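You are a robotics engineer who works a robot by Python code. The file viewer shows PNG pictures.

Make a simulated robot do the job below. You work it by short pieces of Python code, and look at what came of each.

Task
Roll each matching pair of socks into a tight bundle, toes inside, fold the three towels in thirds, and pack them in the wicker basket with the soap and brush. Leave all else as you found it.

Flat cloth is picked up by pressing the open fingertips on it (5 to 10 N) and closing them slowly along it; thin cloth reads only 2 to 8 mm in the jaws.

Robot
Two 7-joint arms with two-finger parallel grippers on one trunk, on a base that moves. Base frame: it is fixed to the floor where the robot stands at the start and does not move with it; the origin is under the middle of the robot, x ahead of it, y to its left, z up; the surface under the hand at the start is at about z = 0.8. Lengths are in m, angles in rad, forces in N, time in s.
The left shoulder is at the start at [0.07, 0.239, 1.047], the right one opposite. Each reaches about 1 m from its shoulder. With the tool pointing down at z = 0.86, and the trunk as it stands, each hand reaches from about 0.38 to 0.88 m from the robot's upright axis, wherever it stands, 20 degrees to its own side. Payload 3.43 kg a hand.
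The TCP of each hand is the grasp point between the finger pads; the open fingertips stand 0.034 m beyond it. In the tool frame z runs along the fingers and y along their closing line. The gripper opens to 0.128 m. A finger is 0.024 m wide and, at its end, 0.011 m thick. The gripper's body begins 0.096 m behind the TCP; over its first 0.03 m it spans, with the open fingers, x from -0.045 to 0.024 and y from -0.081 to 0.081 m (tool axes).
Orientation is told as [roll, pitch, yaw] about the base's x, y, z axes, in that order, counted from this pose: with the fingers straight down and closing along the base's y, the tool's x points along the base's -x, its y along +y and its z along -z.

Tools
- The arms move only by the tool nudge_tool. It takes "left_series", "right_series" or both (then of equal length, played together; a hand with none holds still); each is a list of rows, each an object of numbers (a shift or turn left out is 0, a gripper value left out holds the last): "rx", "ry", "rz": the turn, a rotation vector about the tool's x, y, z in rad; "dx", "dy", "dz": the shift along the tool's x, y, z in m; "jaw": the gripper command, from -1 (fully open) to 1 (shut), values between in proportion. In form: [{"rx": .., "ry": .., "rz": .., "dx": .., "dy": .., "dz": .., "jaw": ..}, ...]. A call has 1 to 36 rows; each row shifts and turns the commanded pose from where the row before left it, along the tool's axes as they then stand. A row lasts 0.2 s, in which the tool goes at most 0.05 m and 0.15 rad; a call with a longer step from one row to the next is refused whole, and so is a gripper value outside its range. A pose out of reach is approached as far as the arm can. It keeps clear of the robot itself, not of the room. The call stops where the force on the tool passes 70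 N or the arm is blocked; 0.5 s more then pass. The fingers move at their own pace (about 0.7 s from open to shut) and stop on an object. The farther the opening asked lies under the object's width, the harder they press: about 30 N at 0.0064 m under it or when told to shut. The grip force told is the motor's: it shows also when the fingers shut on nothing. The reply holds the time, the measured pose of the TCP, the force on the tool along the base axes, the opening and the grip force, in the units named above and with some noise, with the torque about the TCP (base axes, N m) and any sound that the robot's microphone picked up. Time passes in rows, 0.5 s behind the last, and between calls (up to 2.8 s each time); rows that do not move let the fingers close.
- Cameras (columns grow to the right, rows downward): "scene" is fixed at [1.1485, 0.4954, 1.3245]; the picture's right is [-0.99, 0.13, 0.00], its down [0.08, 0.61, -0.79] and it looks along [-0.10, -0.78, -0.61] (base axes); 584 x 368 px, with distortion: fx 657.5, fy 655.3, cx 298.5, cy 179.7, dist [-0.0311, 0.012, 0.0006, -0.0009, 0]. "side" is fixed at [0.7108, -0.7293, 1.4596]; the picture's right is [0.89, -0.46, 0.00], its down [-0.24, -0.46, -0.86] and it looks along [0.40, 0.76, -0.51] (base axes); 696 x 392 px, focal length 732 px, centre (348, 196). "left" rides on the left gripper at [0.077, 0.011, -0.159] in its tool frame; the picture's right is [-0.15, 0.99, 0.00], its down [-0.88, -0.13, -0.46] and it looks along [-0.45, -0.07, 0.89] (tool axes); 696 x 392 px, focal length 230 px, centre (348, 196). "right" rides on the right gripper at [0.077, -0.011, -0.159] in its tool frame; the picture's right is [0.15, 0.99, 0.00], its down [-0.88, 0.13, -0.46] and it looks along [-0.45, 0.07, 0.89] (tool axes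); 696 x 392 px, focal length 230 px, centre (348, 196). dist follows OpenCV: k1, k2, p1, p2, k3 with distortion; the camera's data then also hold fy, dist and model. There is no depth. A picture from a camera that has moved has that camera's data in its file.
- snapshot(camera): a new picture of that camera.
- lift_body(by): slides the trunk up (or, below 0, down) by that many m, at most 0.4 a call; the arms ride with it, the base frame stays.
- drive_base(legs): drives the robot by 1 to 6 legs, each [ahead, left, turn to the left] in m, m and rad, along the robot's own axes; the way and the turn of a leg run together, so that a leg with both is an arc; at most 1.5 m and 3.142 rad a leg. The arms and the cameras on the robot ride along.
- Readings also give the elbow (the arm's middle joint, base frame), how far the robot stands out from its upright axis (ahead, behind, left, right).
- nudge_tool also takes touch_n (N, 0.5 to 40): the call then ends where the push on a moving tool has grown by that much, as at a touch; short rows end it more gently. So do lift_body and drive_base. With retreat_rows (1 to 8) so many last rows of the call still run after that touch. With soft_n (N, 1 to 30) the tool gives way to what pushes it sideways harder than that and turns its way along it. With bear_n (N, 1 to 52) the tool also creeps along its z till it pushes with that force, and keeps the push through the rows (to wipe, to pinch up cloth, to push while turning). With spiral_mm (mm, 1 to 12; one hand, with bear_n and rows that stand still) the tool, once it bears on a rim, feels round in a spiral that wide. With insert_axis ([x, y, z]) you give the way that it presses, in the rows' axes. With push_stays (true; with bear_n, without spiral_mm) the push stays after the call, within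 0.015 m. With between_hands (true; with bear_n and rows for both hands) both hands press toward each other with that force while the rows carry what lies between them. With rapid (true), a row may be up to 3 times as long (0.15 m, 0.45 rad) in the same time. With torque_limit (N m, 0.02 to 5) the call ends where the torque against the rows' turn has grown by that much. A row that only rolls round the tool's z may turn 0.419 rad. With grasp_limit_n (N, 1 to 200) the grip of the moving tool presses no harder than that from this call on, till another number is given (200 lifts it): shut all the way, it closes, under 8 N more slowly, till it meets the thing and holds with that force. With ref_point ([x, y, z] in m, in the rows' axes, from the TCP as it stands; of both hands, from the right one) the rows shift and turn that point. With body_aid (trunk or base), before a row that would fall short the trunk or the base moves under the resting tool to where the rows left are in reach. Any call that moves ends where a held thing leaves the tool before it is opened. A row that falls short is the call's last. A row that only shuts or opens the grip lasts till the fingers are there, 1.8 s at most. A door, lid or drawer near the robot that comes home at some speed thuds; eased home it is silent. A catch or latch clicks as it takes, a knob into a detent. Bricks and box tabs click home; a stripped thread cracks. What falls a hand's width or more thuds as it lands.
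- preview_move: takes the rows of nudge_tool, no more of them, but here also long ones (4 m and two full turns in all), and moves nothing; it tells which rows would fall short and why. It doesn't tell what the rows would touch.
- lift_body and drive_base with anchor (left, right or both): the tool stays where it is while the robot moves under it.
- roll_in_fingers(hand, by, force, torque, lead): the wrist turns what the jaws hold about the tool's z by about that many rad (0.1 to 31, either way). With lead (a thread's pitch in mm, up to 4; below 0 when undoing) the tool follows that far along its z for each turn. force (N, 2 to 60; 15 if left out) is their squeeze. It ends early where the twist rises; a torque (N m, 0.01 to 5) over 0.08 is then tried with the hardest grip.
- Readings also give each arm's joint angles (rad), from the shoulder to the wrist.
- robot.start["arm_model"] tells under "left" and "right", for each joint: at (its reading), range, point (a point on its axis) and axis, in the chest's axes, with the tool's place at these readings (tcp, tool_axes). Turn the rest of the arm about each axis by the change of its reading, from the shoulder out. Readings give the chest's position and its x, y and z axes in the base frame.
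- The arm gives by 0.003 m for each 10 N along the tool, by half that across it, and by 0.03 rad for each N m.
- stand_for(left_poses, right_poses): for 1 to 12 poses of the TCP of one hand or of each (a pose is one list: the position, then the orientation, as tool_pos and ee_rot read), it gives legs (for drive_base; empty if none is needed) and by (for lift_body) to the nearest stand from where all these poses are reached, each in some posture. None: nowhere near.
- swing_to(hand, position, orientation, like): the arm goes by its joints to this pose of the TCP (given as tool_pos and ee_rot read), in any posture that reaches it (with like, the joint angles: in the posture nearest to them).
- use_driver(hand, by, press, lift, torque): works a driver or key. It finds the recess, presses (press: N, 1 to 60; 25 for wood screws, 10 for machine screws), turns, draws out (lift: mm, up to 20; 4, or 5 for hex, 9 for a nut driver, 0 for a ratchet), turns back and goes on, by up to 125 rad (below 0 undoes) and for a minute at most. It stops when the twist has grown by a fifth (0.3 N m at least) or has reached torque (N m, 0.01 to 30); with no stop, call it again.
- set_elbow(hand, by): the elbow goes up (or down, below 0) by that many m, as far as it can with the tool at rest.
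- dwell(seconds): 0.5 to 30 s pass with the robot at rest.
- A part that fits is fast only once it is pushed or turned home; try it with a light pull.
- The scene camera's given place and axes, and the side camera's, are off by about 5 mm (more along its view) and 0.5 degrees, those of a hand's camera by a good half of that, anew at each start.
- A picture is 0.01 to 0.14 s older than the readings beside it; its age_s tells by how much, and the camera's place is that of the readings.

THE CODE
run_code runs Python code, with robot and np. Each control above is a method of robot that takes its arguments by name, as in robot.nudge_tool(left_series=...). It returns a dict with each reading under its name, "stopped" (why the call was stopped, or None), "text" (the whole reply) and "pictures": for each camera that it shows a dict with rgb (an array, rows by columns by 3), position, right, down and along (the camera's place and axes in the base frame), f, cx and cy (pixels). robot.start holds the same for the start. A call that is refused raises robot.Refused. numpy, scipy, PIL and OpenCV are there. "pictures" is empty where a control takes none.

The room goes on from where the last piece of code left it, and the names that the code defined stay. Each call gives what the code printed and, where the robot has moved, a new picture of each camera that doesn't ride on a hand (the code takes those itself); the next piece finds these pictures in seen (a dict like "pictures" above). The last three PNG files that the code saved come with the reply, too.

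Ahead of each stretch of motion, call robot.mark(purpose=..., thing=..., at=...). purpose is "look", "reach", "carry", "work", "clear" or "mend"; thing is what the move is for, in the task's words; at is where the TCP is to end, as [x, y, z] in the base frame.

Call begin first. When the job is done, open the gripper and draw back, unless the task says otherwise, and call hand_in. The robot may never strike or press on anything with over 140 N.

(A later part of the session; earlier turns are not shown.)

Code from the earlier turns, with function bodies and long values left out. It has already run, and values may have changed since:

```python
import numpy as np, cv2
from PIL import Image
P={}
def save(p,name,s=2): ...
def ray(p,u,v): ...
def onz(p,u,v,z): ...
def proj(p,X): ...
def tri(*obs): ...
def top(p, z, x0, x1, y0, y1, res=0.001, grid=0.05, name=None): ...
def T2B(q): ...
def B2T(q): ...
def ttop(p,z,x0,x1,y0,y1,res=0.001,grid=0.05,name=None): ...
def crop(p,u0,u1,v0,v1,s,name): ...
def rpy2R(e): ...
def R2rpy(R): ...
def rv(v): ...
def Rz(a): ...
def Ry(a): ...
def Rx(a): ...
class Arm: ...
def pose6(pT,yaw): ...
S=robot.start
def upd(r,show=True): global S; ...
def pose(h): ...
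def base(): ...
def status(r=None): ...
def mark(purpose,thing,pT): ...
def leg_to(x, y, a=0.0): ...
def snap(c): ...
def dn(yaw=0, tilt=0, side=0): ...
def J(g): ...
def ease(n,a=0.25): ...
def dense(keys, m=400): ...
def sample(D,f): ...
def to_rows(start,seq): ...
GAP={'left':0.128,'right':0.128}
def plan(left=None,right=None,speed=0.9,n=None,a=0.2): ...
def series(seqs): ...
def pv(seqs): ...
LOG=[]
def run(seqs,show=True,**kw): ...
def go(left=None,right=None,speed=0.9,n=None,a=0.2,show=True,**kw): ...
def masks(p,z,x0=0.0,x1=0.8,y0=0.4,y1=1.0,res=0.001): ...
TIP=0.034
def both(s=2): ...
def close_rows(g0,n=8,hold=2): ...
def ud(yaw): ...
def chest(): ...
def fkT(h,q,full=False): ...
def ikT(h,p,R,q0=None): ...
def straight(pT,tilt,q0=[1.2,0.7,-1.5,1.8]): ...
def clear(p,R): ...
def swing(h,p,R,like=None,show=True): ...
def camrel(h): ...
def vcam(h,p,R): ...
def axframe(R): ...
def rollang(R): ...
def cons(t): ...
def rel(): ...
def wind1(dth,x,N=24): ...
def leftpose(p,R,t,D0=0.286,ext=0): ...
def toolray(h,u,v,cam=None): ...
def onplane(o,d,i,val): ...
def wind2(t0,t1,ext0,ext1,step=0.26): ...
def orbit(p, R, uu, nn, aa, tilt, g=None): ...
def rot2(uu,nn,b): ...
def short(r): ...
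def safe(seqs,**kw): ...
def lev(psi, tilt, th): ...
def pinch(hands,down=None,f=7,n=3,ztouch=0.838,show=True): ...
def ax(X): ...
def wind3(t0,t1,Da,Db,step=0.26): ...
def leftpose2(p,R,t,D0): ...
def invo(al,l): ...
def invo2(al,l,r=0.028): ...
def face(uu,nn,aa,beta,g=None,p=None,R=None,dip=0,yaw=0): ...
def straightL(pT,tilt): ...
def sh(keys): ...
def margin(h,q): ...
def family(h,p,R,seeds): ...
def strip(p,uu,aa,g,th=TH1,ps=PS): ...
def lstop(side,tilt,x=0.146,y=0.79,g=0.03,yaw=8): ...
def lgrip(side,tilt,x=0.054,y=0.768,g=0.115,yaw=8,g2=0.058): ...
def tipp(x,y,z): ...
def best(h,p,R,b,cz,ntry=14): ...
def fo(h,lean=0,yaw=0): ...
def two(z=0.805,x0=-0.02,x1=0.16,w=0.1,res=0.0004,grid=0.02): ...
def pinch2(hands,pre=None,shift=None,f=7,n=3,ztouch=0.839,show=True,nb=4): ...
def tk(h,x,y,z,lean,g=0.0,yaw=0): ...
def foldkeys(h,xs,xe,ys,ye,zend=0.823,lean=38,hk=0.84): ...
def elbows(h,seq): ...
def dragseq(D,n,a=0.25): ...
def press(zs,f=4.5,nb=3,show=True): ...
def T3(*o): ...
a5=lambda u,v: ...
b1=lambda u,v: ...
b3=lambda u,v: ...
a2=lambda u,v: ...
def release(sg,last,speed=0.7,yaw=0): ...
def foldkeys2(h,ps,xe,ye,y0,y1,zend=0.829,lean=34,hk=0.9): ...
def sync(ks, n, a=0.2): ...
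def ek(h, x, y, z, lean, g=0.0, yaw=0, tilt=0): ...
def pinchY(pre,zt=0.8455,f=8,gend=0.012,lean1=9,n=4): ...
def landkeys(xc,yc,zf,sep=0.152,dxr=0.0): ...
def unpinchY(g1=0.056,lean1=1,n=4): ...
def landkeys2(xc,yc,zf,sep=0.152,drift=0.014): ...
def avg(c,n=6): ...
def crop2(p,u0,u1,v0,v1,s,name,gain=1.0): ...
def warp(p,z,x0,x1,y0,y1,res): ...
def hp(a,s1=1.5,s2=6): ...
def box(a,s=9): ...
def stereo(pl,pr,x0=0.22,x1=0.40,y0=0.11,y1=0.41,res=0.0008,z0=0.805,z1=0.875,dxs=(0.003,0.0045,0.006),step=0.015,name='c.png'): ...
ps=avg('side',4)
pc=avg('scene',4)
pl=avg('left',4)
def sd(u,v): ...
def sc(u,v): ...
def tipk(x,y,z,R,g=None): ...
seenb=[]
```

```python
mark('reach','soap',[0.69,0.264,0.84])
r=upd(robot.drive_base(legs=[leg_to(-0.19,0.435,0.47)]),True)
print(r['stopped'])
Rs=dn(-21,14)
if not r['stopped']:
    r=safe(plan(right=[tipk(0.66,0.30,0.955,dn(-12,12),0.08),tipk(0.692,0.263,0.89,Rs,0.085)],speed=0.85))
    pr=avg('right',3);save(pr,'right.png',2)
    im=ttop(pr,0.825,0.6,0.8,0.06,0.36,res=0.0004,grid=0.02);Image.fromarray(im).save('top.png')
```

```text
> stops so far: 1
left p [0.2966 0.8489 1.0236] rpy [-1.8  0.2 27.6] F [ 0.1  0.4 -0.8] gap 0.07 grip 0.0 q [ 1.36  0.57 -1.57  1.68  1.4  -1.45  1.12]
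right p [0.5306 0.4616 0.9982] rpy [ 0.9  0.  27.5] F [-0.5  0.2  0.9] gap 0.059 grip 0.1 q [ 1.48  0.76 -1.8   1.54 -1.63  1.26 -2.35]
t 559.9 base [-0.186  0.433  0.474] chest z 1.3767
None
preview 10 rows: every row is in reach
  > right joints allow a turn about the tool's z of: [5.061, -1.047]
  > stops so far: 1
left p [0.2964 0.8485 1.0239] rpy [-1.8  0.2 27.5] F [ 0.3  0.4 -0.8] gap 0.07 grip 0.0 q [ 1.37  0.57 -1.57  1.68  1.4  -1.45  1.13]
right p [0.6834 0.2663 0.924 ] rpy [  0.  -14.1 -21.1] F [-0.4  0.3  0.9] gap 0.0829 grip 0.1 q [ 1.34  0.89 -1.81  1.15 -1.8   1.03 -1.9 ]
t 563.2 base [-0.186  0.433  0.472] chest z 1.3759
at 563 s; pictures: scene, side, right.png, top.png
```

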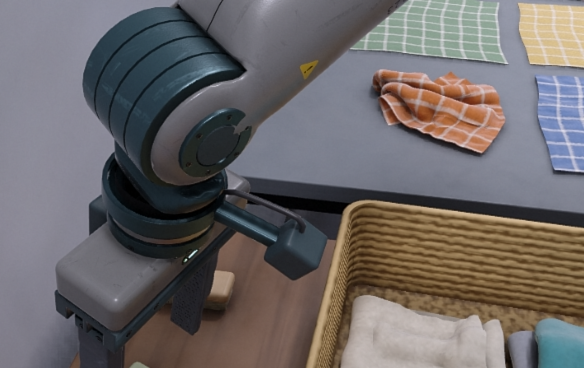

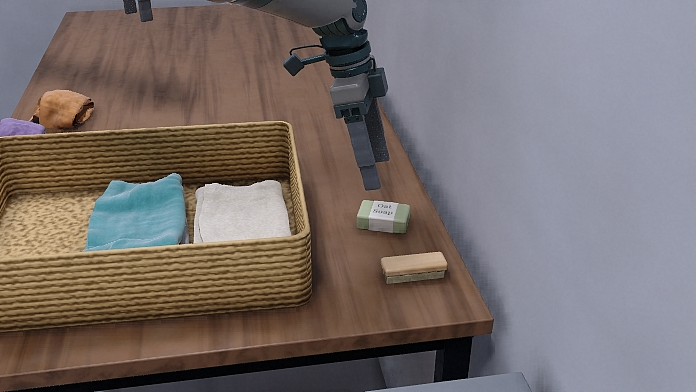

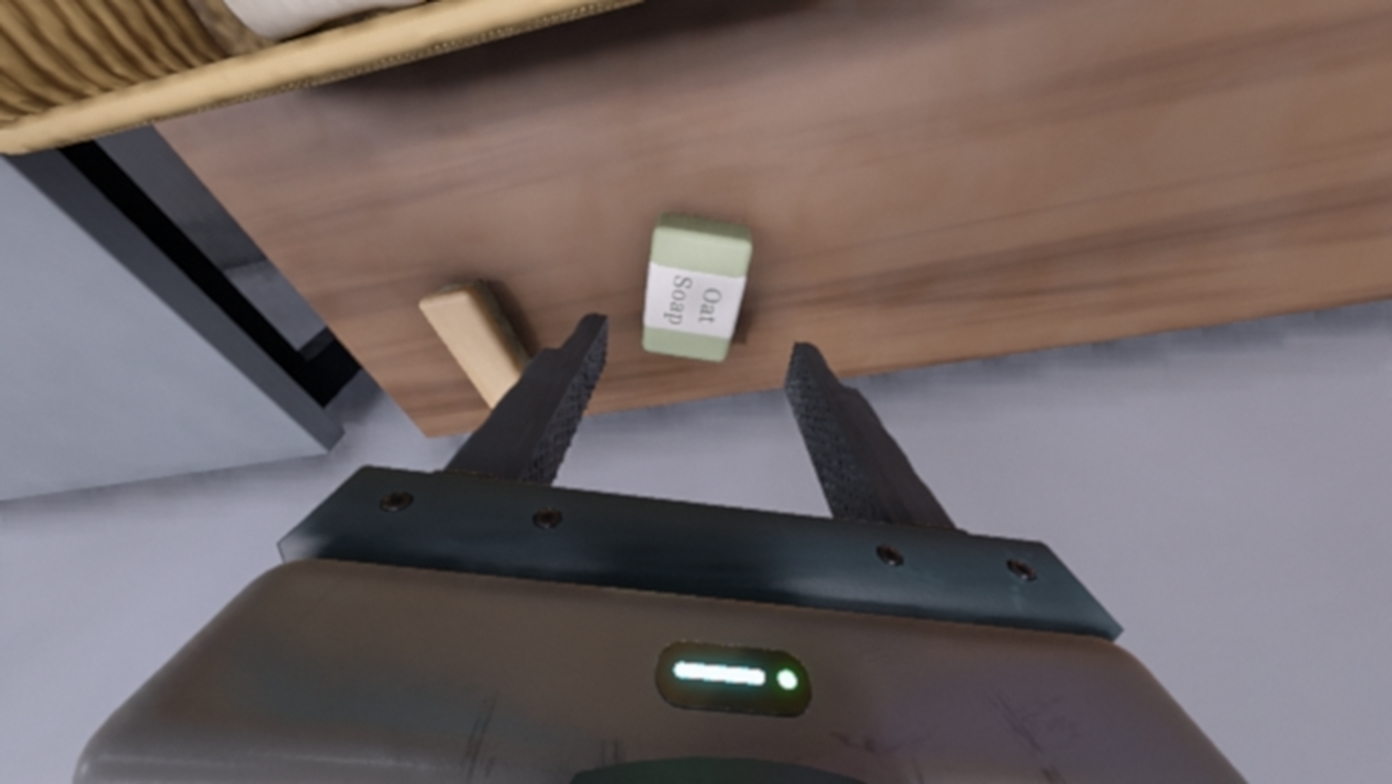

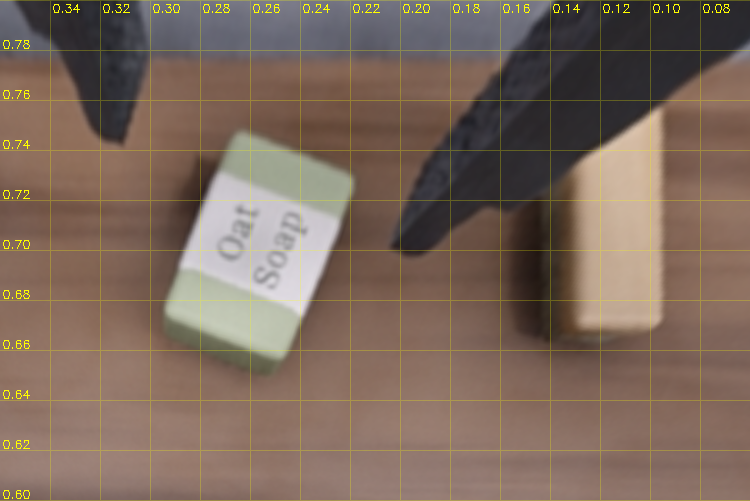

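```python
Rs=dn(-22,14)
r=safe(plan(right=[tipk(0.701,0.257,0.84,Rs,0.08),tipk(0.703,0.2555,0.807,Rs,0.076)],speed=0.7),show=False)
print(S['right_force'])
r=upd(robot.nudge_tool(right_series=[dict(jaw=1.0)],grasp_limit_n=15),True);GAP['right']=0.0
save(snap('right'),'right.png',2)
```

```text
preview 4 rows: every row is in reach
[0.0, 0.7, 0.7]
  > right joints allow a turn about the tool's z of: [5.061, -0.873]
  > stops so far: 1
left p [0.2961 0.8485 1.0241] rpy [-1.8  0.2 27.5] F [ 0.3  0.7 -0.7] gap 0.07 grip 0.0 q [ 1.37  0.57 -1.57  1.68  1.4  -1.45  1.13]
right p [0.6958 0.2587 0.8406] rpy [  0.2 -13.8 -22.2] F [0.1 0.9 2.6] gap 0.0537 grip 14.8 q [ 1.18  0.76 -1.77  0.87 -1.73  0.9  -2.03]
t 566.0 base [-0.186  0.433  0.472] chest z 1.376
at 566 s; pictures: scene, side, right.png
```

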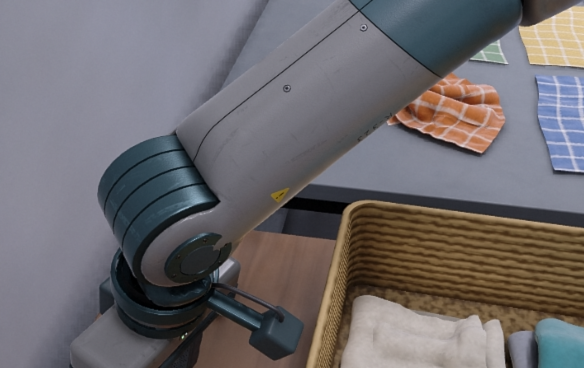

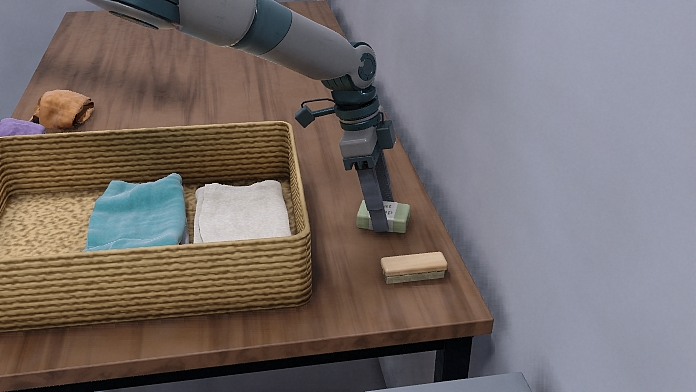

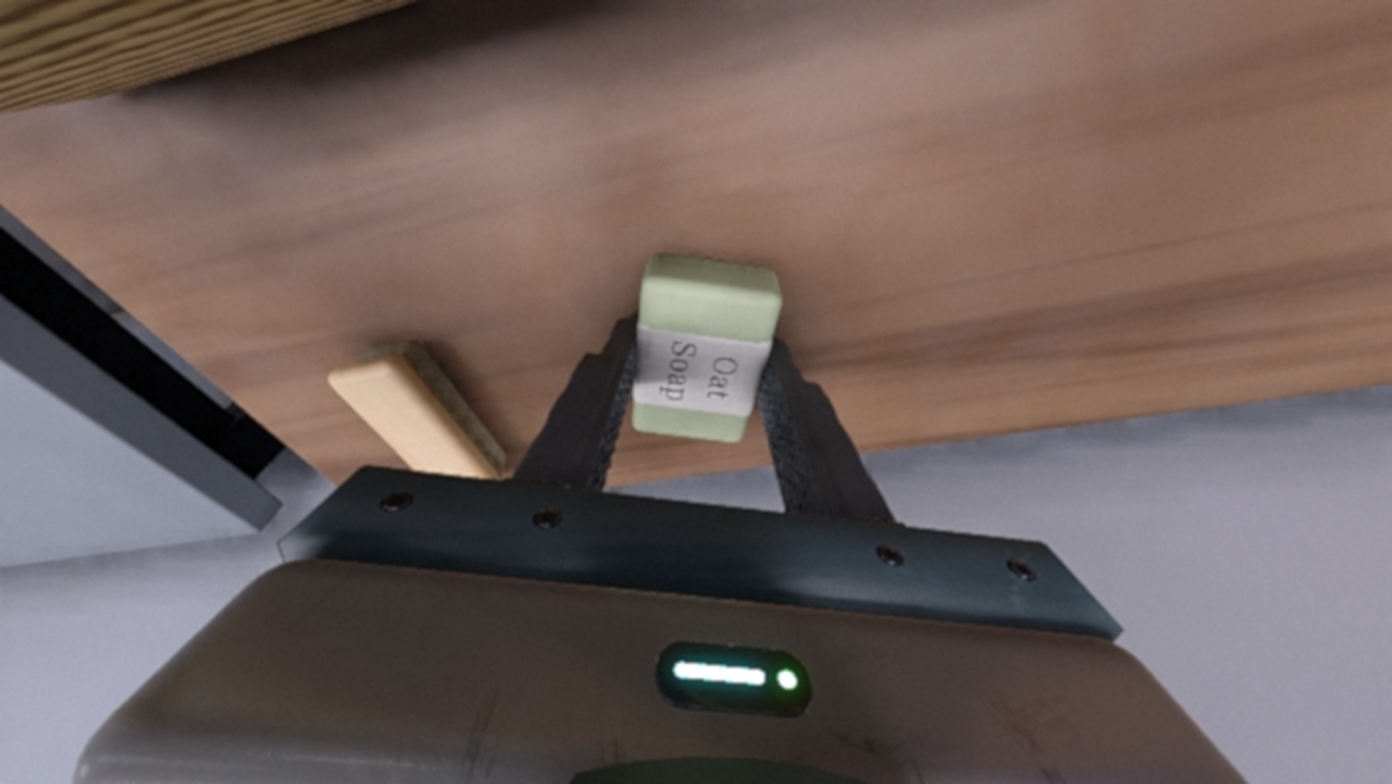

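```python
mark('carry','soap',[0.465,0.295,0.863])
Rp=dn(0,14)
r=safe(plan(right=[tipk(0.70,0.257,0.88,Rs),tipk(0.665,0.265,0.965,dn(-17,14)),tipk(0.52,0.29,0.968,dn(-4,14)),tipk(0.474,0.295,0.90,Rp),tipk(0.472,0.295,0.829,Rp)],speed=0.7))
save(snap('right'),'right.png',2)
```

```text
preview 17 rows: every row is in reach
  > right joints allow a turn about the tool's z of: [4.887, -1.745]
  > stops so far: 1
left p [0.2962 0.8485 1.024 ] rpy [-1.8  0.2 27.5] F [ 0.2  0.7 -0.7] gap 0.07 grip 0.0 q [ 1.36  0.57 -1.57  1.68  1.4  -1.45  1.12]
right p [0.4634 0.2947 0.8623] rpy [ -0.2 -14.    0.2] F [-0.5  0.2  2.5] gap 0.0537 grip 15.1 q [ 1.22  1.08 -1.94  1.89 -2.3   0.99 -1.54]
t 569.7 base [-0.186  0.433  0.472] chest z 1.3767
at 570 s; pictures: scene, side, right.png
```

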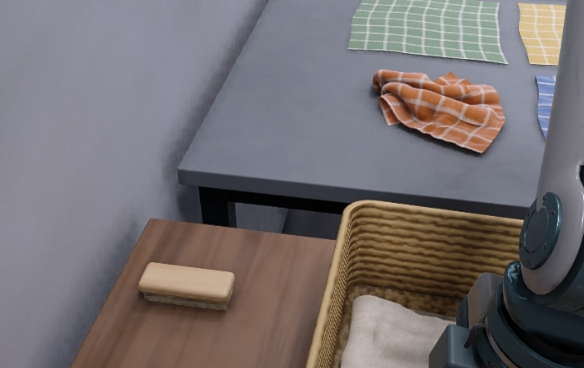

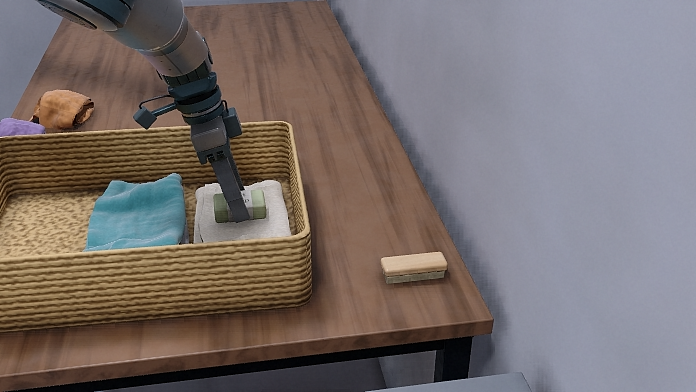

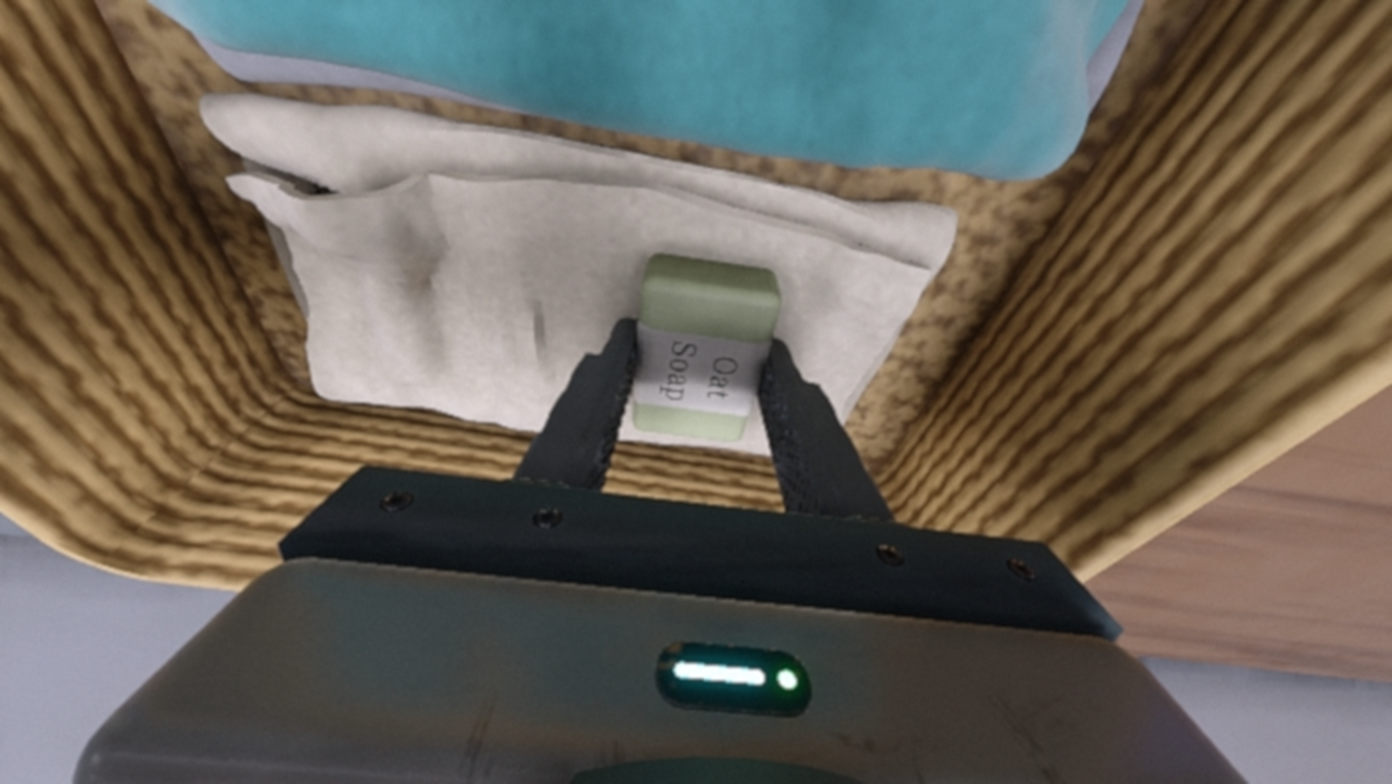

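```python
mark('clear','soap',[0.47,0.28,0.99])
p,R=pose('right')
run({'right':[(p,R,0.07),(p,R,0.07)]},show=False)
Rb=dn(0,18)
mark('reach','brush',[0.704,0.114,0.843])
GAP['right']=0.07
r=safe(plan(right=[tipk(0.472,0.295,0.885,Rp,0.07),tipk(0.50,0.27,0.958,Rp,0.07),tipk(0.65,0.15,0.96,dn(0,18),0.066),tipk(0.708,0.1145,0.90,Rb,0.062),tipk(0.712,0.114,0.85,Rb,0.06)],speed=0.85))
pr=avg('right',3);save(pr,'right.png',2)
im=ttop(pr,0.825,0.64,0.79,0.04,0.2,res=0.0003,grid=0.02);Image.fromarray(im).save('top.png')
```

```text
preview 15 rows: every row is in reach
  > right joints allow a turn about the tool's z of: [5.585, -0.349]
  > stops so far: 1
left p [0.2964 0.8485 1.024 ] rpy [-1.8  0.2 27.5] F [ 0.4  0.3 -0.9] gap 0.07 grip 0.0 q [ 1.36  0.57 -1.57  1.68  1.4  -1.45  1.12]
right p [0.7021 0.1144 0.8831] rpy [  0.2 -18.2   0.1] F [-1.1  0.7  1.3] gap 0.0605 grip 0.0 q [ 1.21  1.05 -1.81  0.98 -1.57  0.72 -2.66]
t 574.3 base [-0.186  0.433  0.472] chest z 1.3777
at 574 s; pictures: scene, side, right.png, top.png
```

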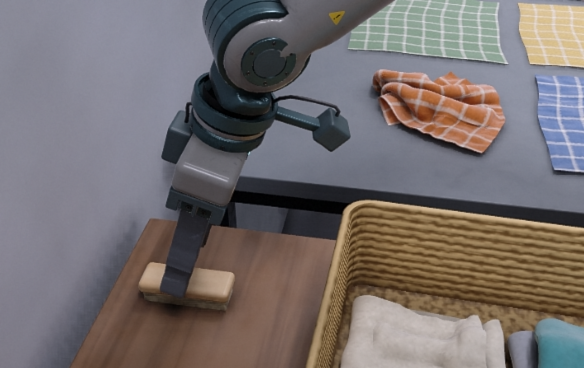

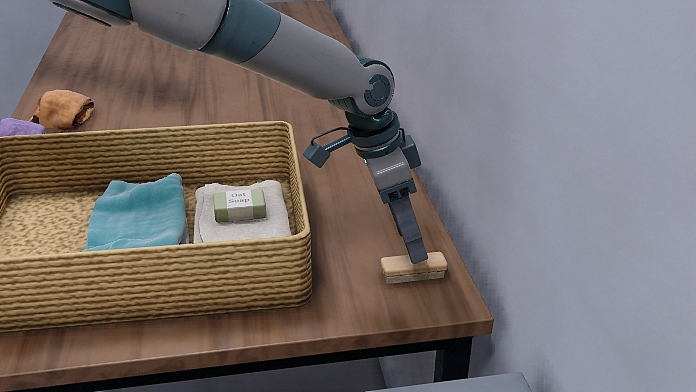

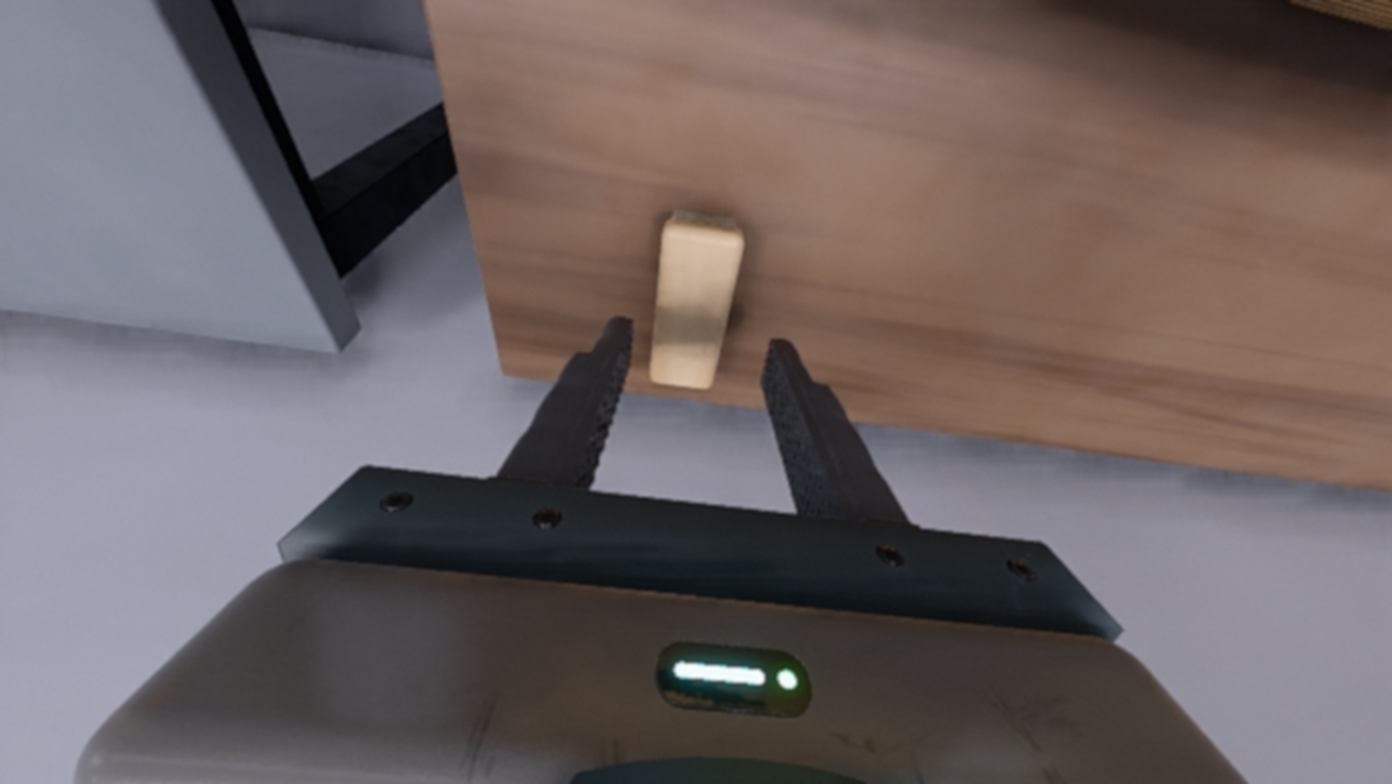

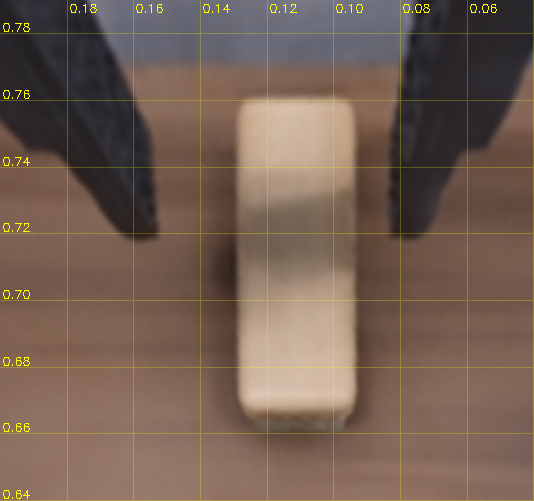

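```python
r=safe(plan(right=[tipk(0.714,0.1115,0.83,Rb,0.058),tipk(0.716,0.111,0.809,Rb,0.056)],speed=0.6),show=False)
r=upd(robot.nudge_tool(right_series=[dict(jaw=1.0)],grasp_limit_n=15),True);GAP['right']=0.0
if 0.025<S['right_finger_gap']<0.04:
    mark('carry','brush',[0.462,0.217,0.864])
    r=safe(plan(right=[tipk(0.712,0.113,0.88,Rb),tipk(0.68,0.125,0.965,Rb),tipk(0.525,0.2,0.968,Rb),tipk(0.476,0.217,0.90,Rb),tipk(0.474,0.217,0.8325,Rb)],speed=0.7))
save(snap('right'),'right.png',2)
```

```text
preview 2 rows: every row is in reach
  > right joints allow a turn about the tool's z of: [5.934, -0.175]
  > stops so far: 1
left p [0.2964 0.8484 1.0239] rpy [-1.8  0.2 27.5] F [ 0.1  0.6 -0.7] gap 0.07 grip 0.0 q [ 1.36  0.57 -1.57  1.68  1.4  -1.45  1.12]
right p [0.7053 0.1105 0.8405] rpy [ -0.1 -17.7  -0.2] F [-0.3  0.3  0.8] gap 0.0354 grip 13.6 q [ 1.11  0.96 -1.77  0.81 -1.48  0.68 -2.77]
t 576.5 base [-0.186  0.433  0.472] chest z 1.3777
preview 18 rows: every row is in reach
  > right joints allow a turn about the tool's z of: [4.887, -1.745]
  > stops so far: 1
left p [0.2965 0.8484 1.0239] rpy [-1.8  0.2 27.5] F [ 0.1  0.6 -0.6] gap 0.07 grip 0.1 q [ 1.37  0.57 -1.57  1.68  1.4  -1.45  1.12]
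right p [0.4629 0.2175 0.8648] rpy [ -0.1 -18.1   0.3] F [-1.2  0.4  1.2] gap 0.0352 grip 12.8 q [ 1.2   1.24 -1.98  1.93 -2.43  0.9  -1.56]
t 580.5 base [-0.186  0.433  0.472] chest z 1.3756
at 581 s; pictures: scene, side, right.png
```

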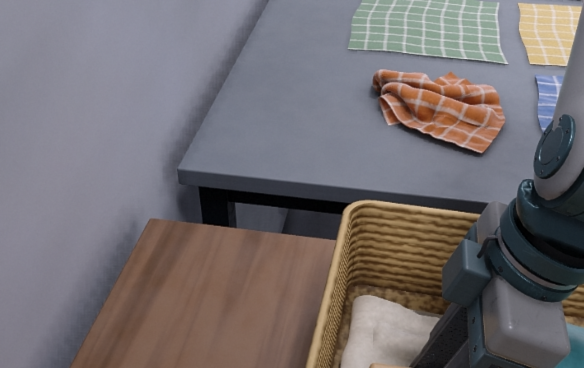

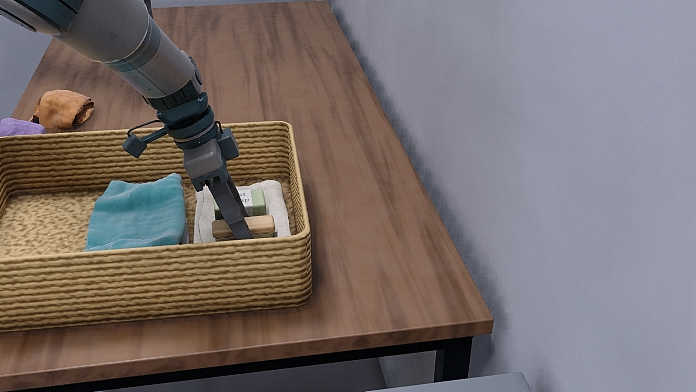

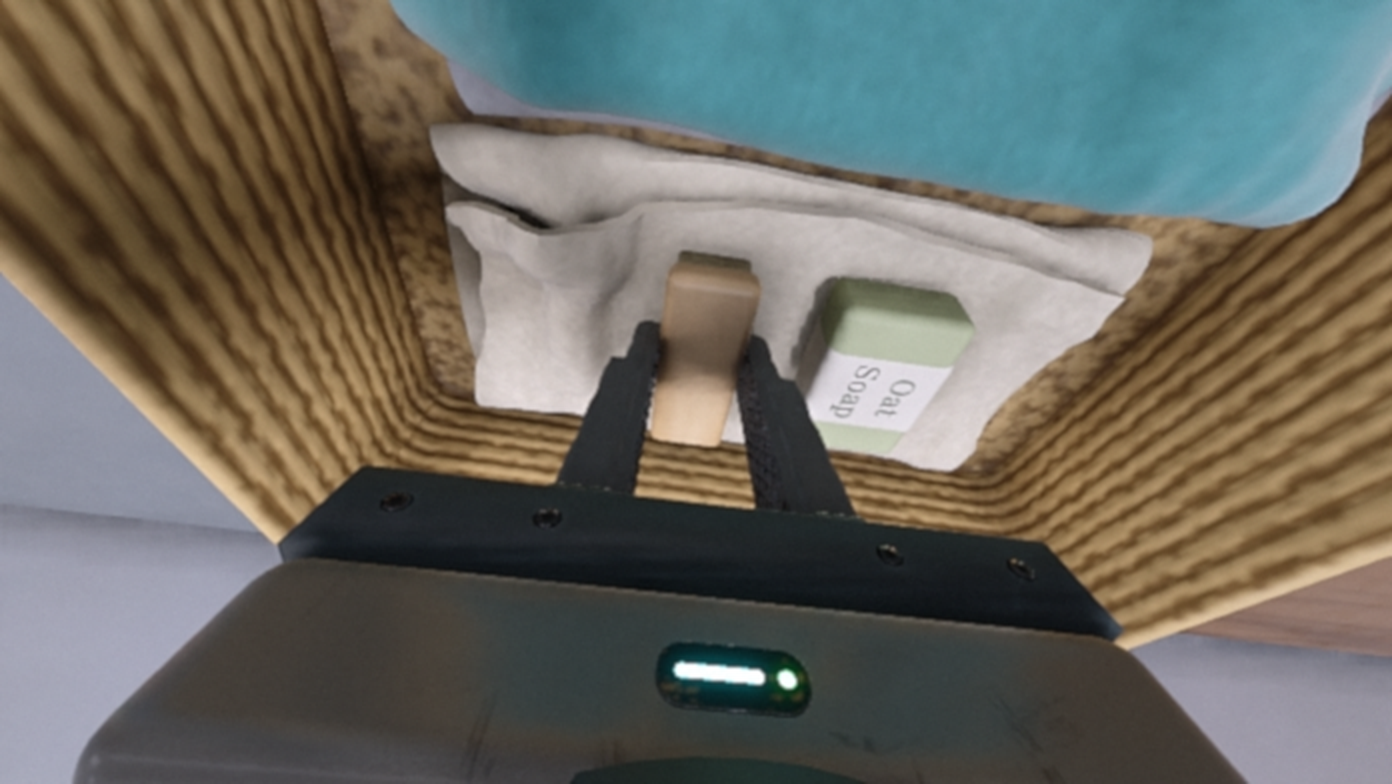

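```python
mark('clear','brush',[0.45,0.2,1.02])
p,R=pose('right')
run({'right':[(p,R,0.052),(p,R,0.052)]},show=False,grasp_limit_n=200);GAP['right']=0.052
r=safe(plan(right=[tipk(0.474,0.217,0.885,Rb,0.052),tipk(0.475,0.22,0.95,dn(6,10),0.07),tipk(0.47,0.24,0.985,dn(15,3),0.1)],speed=0.85))
save(snap('right'),'right.png',2)
for bb in([-0.36,0.6,0],[-0.42,0.6,0],[-0.36,0.68,0],[-0.42,0.68,0],[-0.36,0.52,0],[-0.42,0.52,0]):
    row=[]
    for h in('left','right'):
        ks=[tipk(0.06,0.63,0.805,dn(0)),tipk(0.13,0.78,0.805,dn(0)),tipk(0.115,0.38,0.815,dn(-90)),tipk(0.195,0.38,0.815,dn(-90)),tipk(0.115,0.5,1.0,dn(-45))]
        row.append(h+' '+'/'.join('%4.2f'%best(h,k[0],k[1],bb,1.377,5)[0] for k in ks))
    print(bb,row)
```

```text
preview 6 rows: every row is in reach
  > right joints allow a turn about the tool's z of: [5.236, -0.698]
  > stops so far: 1
left p [0.2964 0.8486 1.0239] rpy [-1.8  0.2 27.5] F [ 0.5  0.8 -0.8] gap 0.07 grip 0.1 q [ 1.36  0.57 -1.57  1.68  1.4  -1.45  1.12]
right p [0.4677 0.2404 1.0185] rpy [ 0.1 -3.1 14.8] F [-0.9 -0.1  0.5] gap 0.1001 grip 0.1 q [ 1.53  1.31 -1.87  1.97 -1.76  1.23 -2.22]
t 583.6 base [-0.186  0.433  0.472] chest z 1.3765
[-0.36, 0.6, 0] ['left 0.64/0.69/0.14/0.07/0.47', 'right 0.60/0.25/0.61/0.76/0.42']
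[-0.42, 0.6, 0] ['left 0.73/0.79/0.09/-1.00/0.46', 'right 0.56/0.15/0.72/0.82/0.61']
[-0.36, 0.68, 0] ['left 0.57/0.72/-1.00/-1.00/0.29', 'right 0.61/0.40/0.63/0.56/0.36']
[-0.42, 0.68, 0] ['left 0.56/0.77/-1.00/-1.00/0.27', 'right 0.70/0.40/0.74/0.68/0.55']
[-0.36, 0.52, 0] ['left 0.54/0.68/0.35/0.28/0.59', 'right 0.42/-1.00/0.65/0.69/0.52']
[-0.42, 0.52, 0] ['left 0.71/0.84/0.32/0.21/0.63', 'right 0.41/-1.00/0.67/0.81/0.66']
at 584 s; pictures: scene, side, right.png
```

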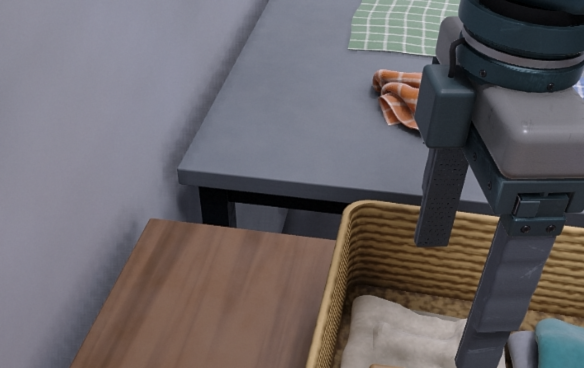

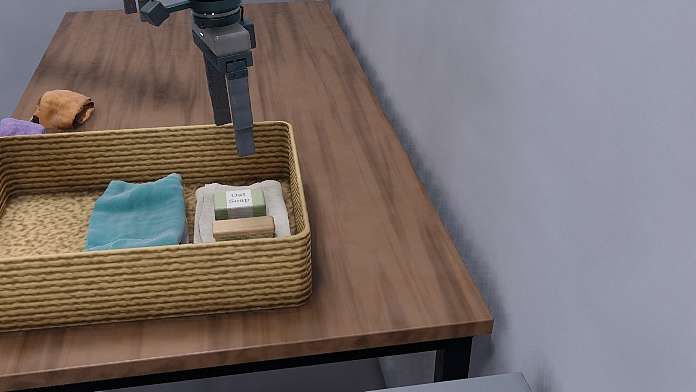

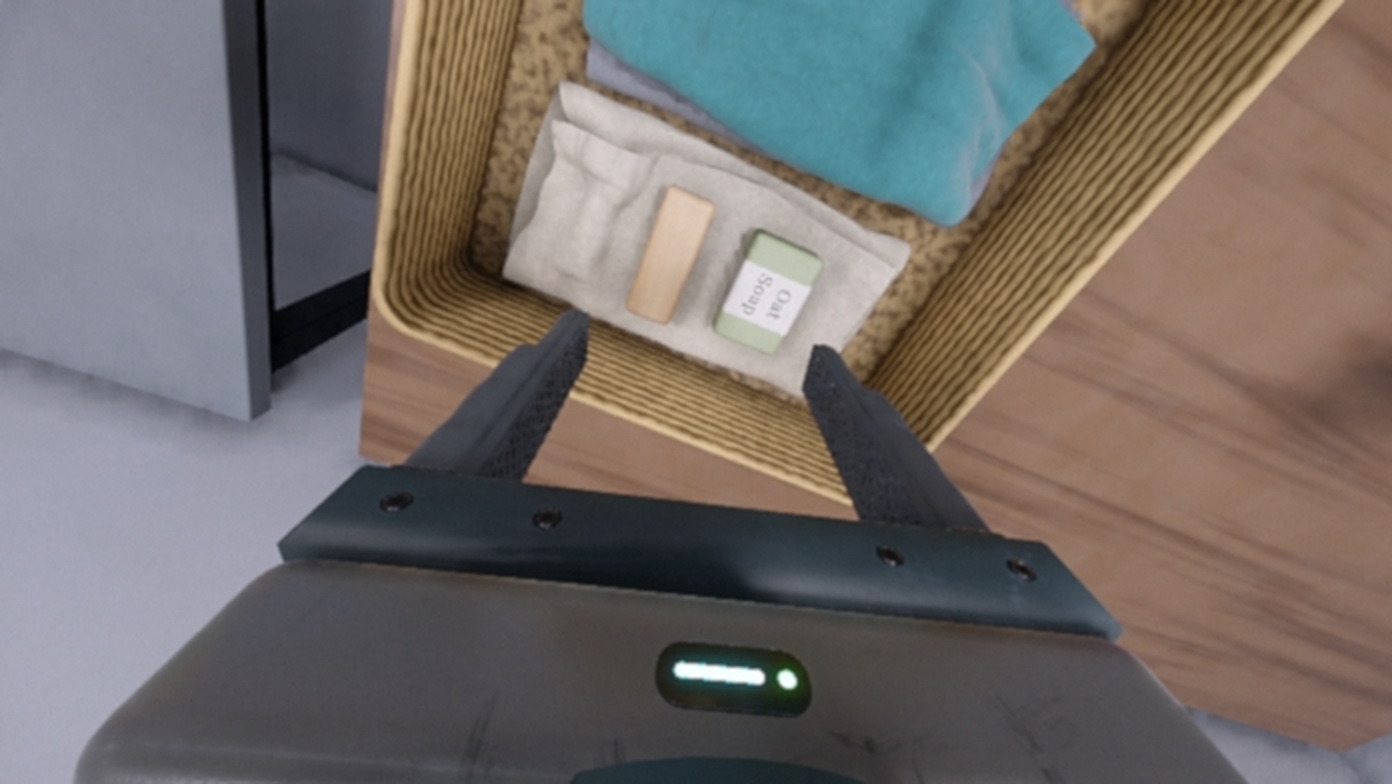

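```python
mark('reach','sock rolls',[0.13,0.78,0.93])
r=upd(robot.drive_base(legs=[leg_to(-0.38,0.51,0.0)]),True)
print(r['stopped'])
if not r['stopped']:
    r=safe(plan(left=[tipk(0.12,0.775,0.925,dn(0,0),0.125)],right=[tipk(0.06,0.50,0.965,dn(0,0),0.125)],speed=0.85))
    both()
    im=ttop(P['left'],0.84,-0.02,0.24,0.52,0.9,res=0.0004,grid=0.02);Image.fromarray(im).save('top.png')
```

```text
> stops so far: 1
left p [0.2381 0.658  1.0235] rpy [-1.8  0.3  0.4] F [ 0.6  0.6 -0.4] gap 0.07 grip 0.1 q [ 1.36  0.57 -1.57  1.68  1.4  -1.45  1.12]
right p [0.1131 0.0385 1.0175] rpy [  0.1  -3.  -12.4] F [-0.7  0.3  0.6] gap 0.1001 grip 0.2 q [ 1.53  1.31 -1.87  1.97 -1.76  1.23 -2.22]
t 586.2 base [-0.382  0.511 -0.002] chest z 1.3764
None
preview 14 rows: every row is in reach
  > left joints allow a turn about the tool's z of: [4.189, -1.92]
  > right joints allow a turn about the tool's z of: [4.538, -1.745]
  > stops so far: 1
left p [0.1195 0.7758 0.9592] rpy [-0.2 -0.1 -0.1] F [ 0.6  0.1 -0.7] gap 0.1247 grip 0.1 q [ 1.24  0.91 -1.66  2.04  1.22 -1.35  1.18]
right p [0.0589 0.4998 0.9991] rpy [-0.1 -0.3 -0.2] F [0.2 0.2 0.5] gap 0.1243 grip 0.2 q [ 1.4   0.31 -1.8   2.07 -1.85  1.41 -1.34]
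t 590.3 base [-0.382  0.511 -0.002] chest z 1.3761
at 590 s; pictures: scene, side, left.png, right.png, top.png
```

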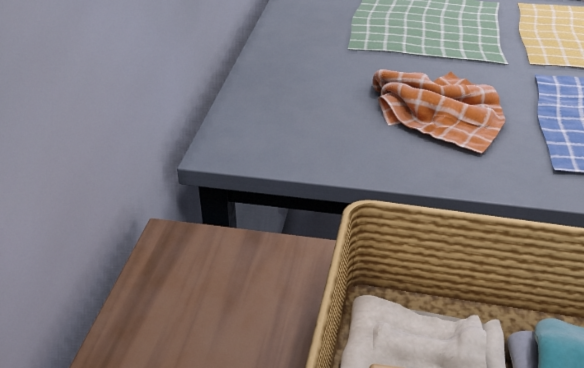

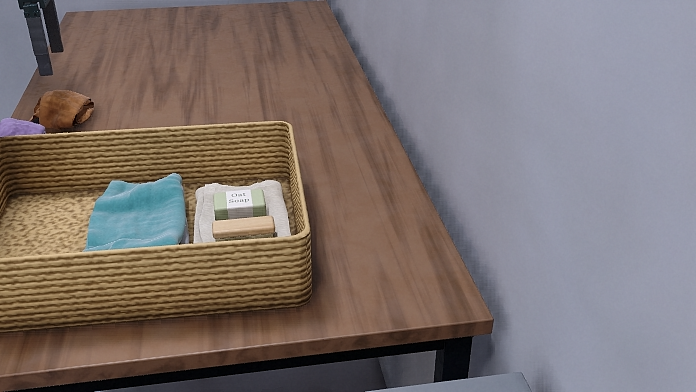

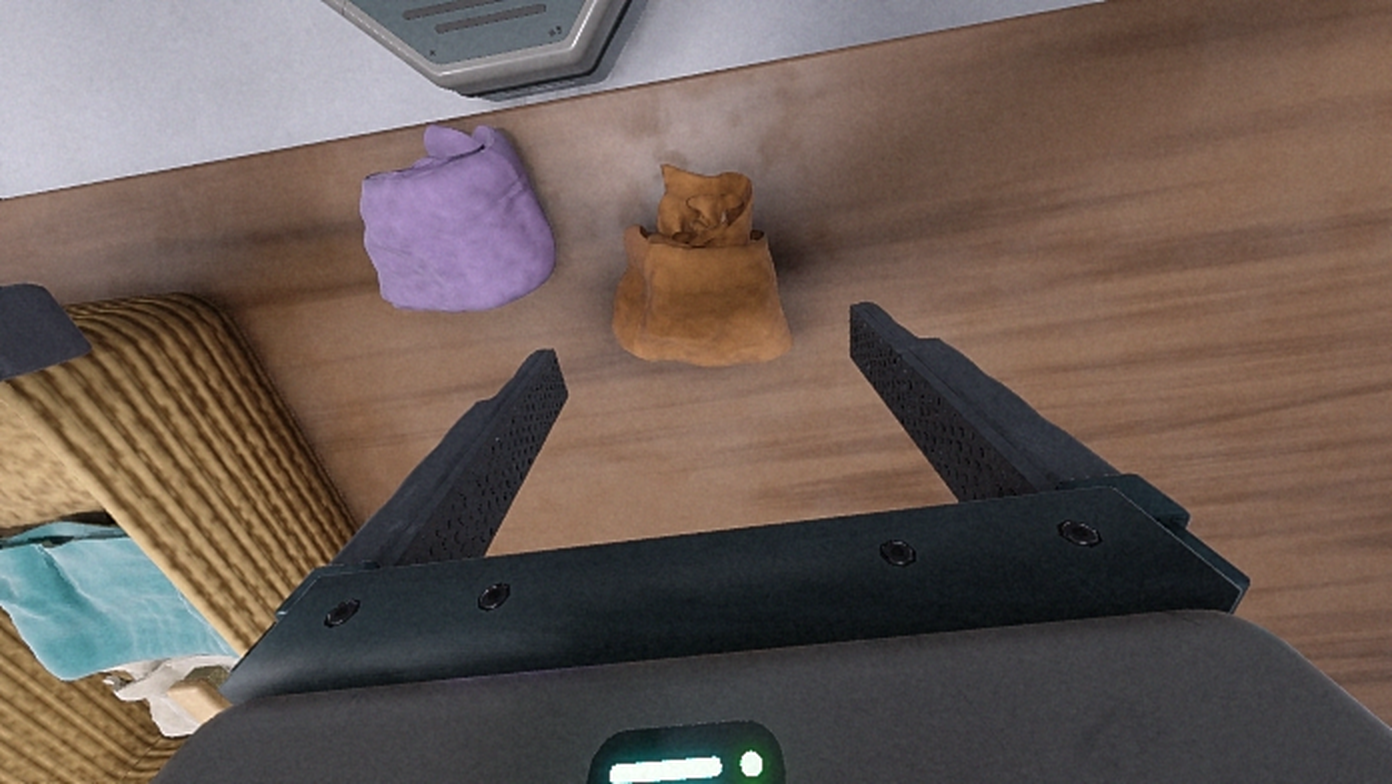

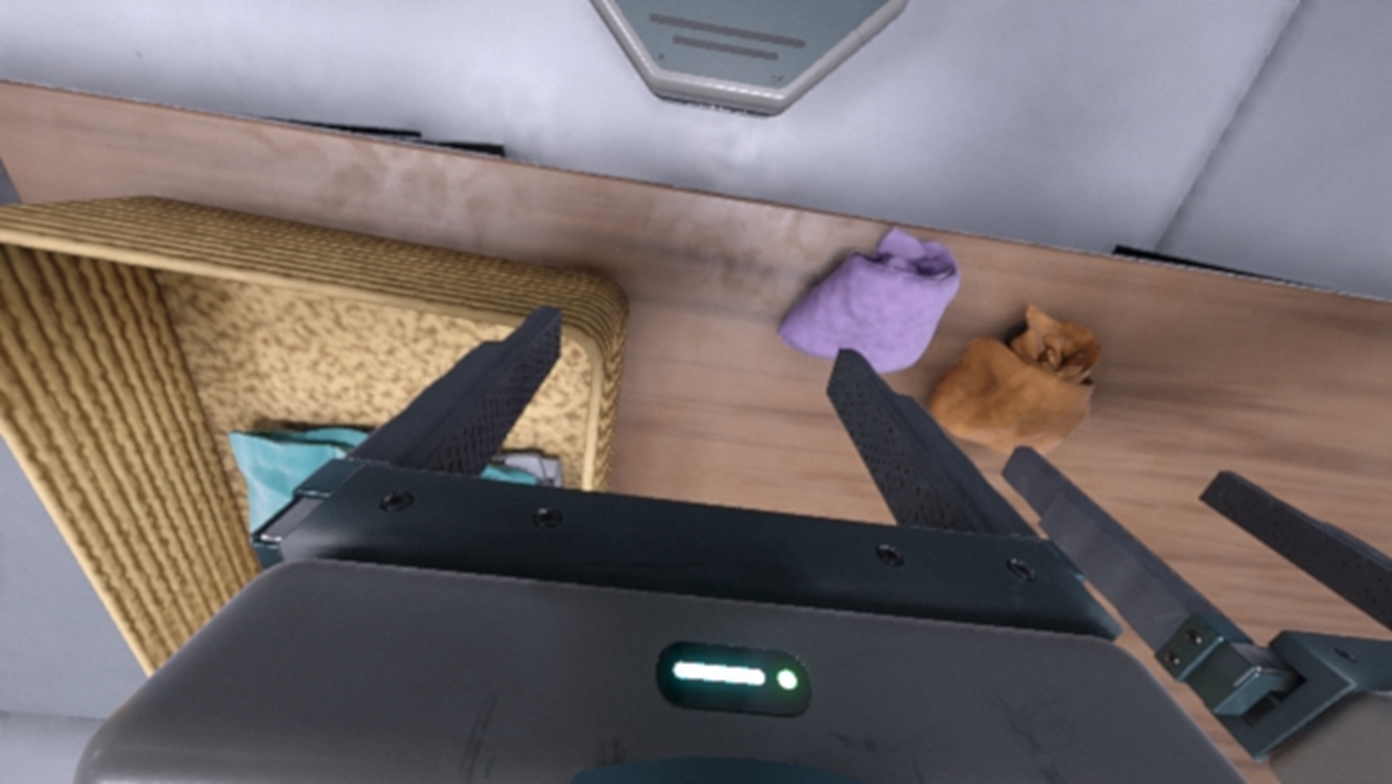

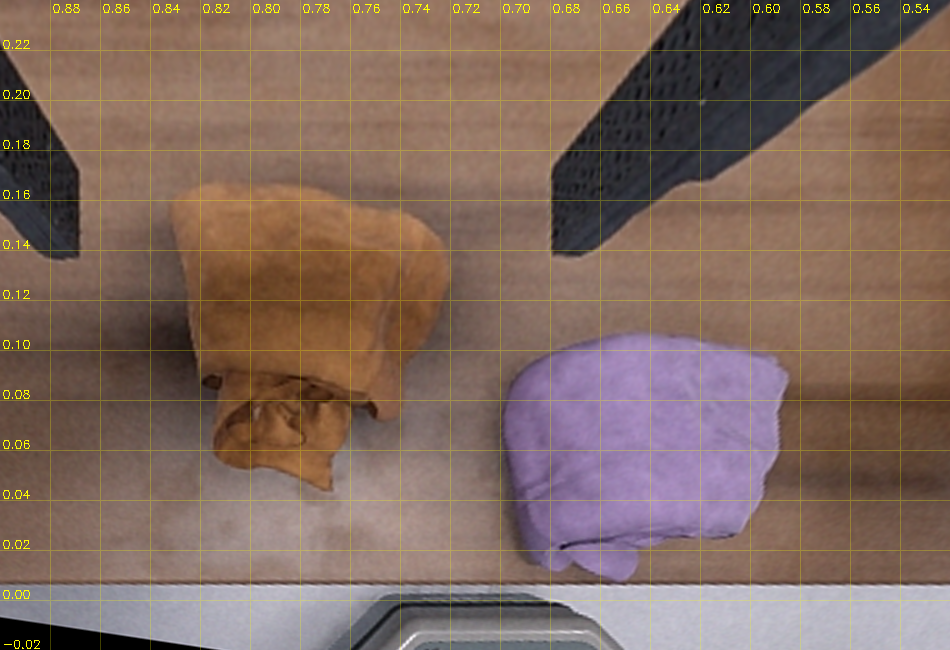

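```python
pl=avg('left',8);pr=avg('right',8);ps=avg('side',6)
crop2(pl,165,415,50,195,5,'a.png',1.5);crop2(pr,380,560,105,235,7,'b.png',1.3);crop2(ps,0,110,75,145,10,'c.png',1.3)
```

```text
at 590 s; pictures: a.png, b.png, c.png
```

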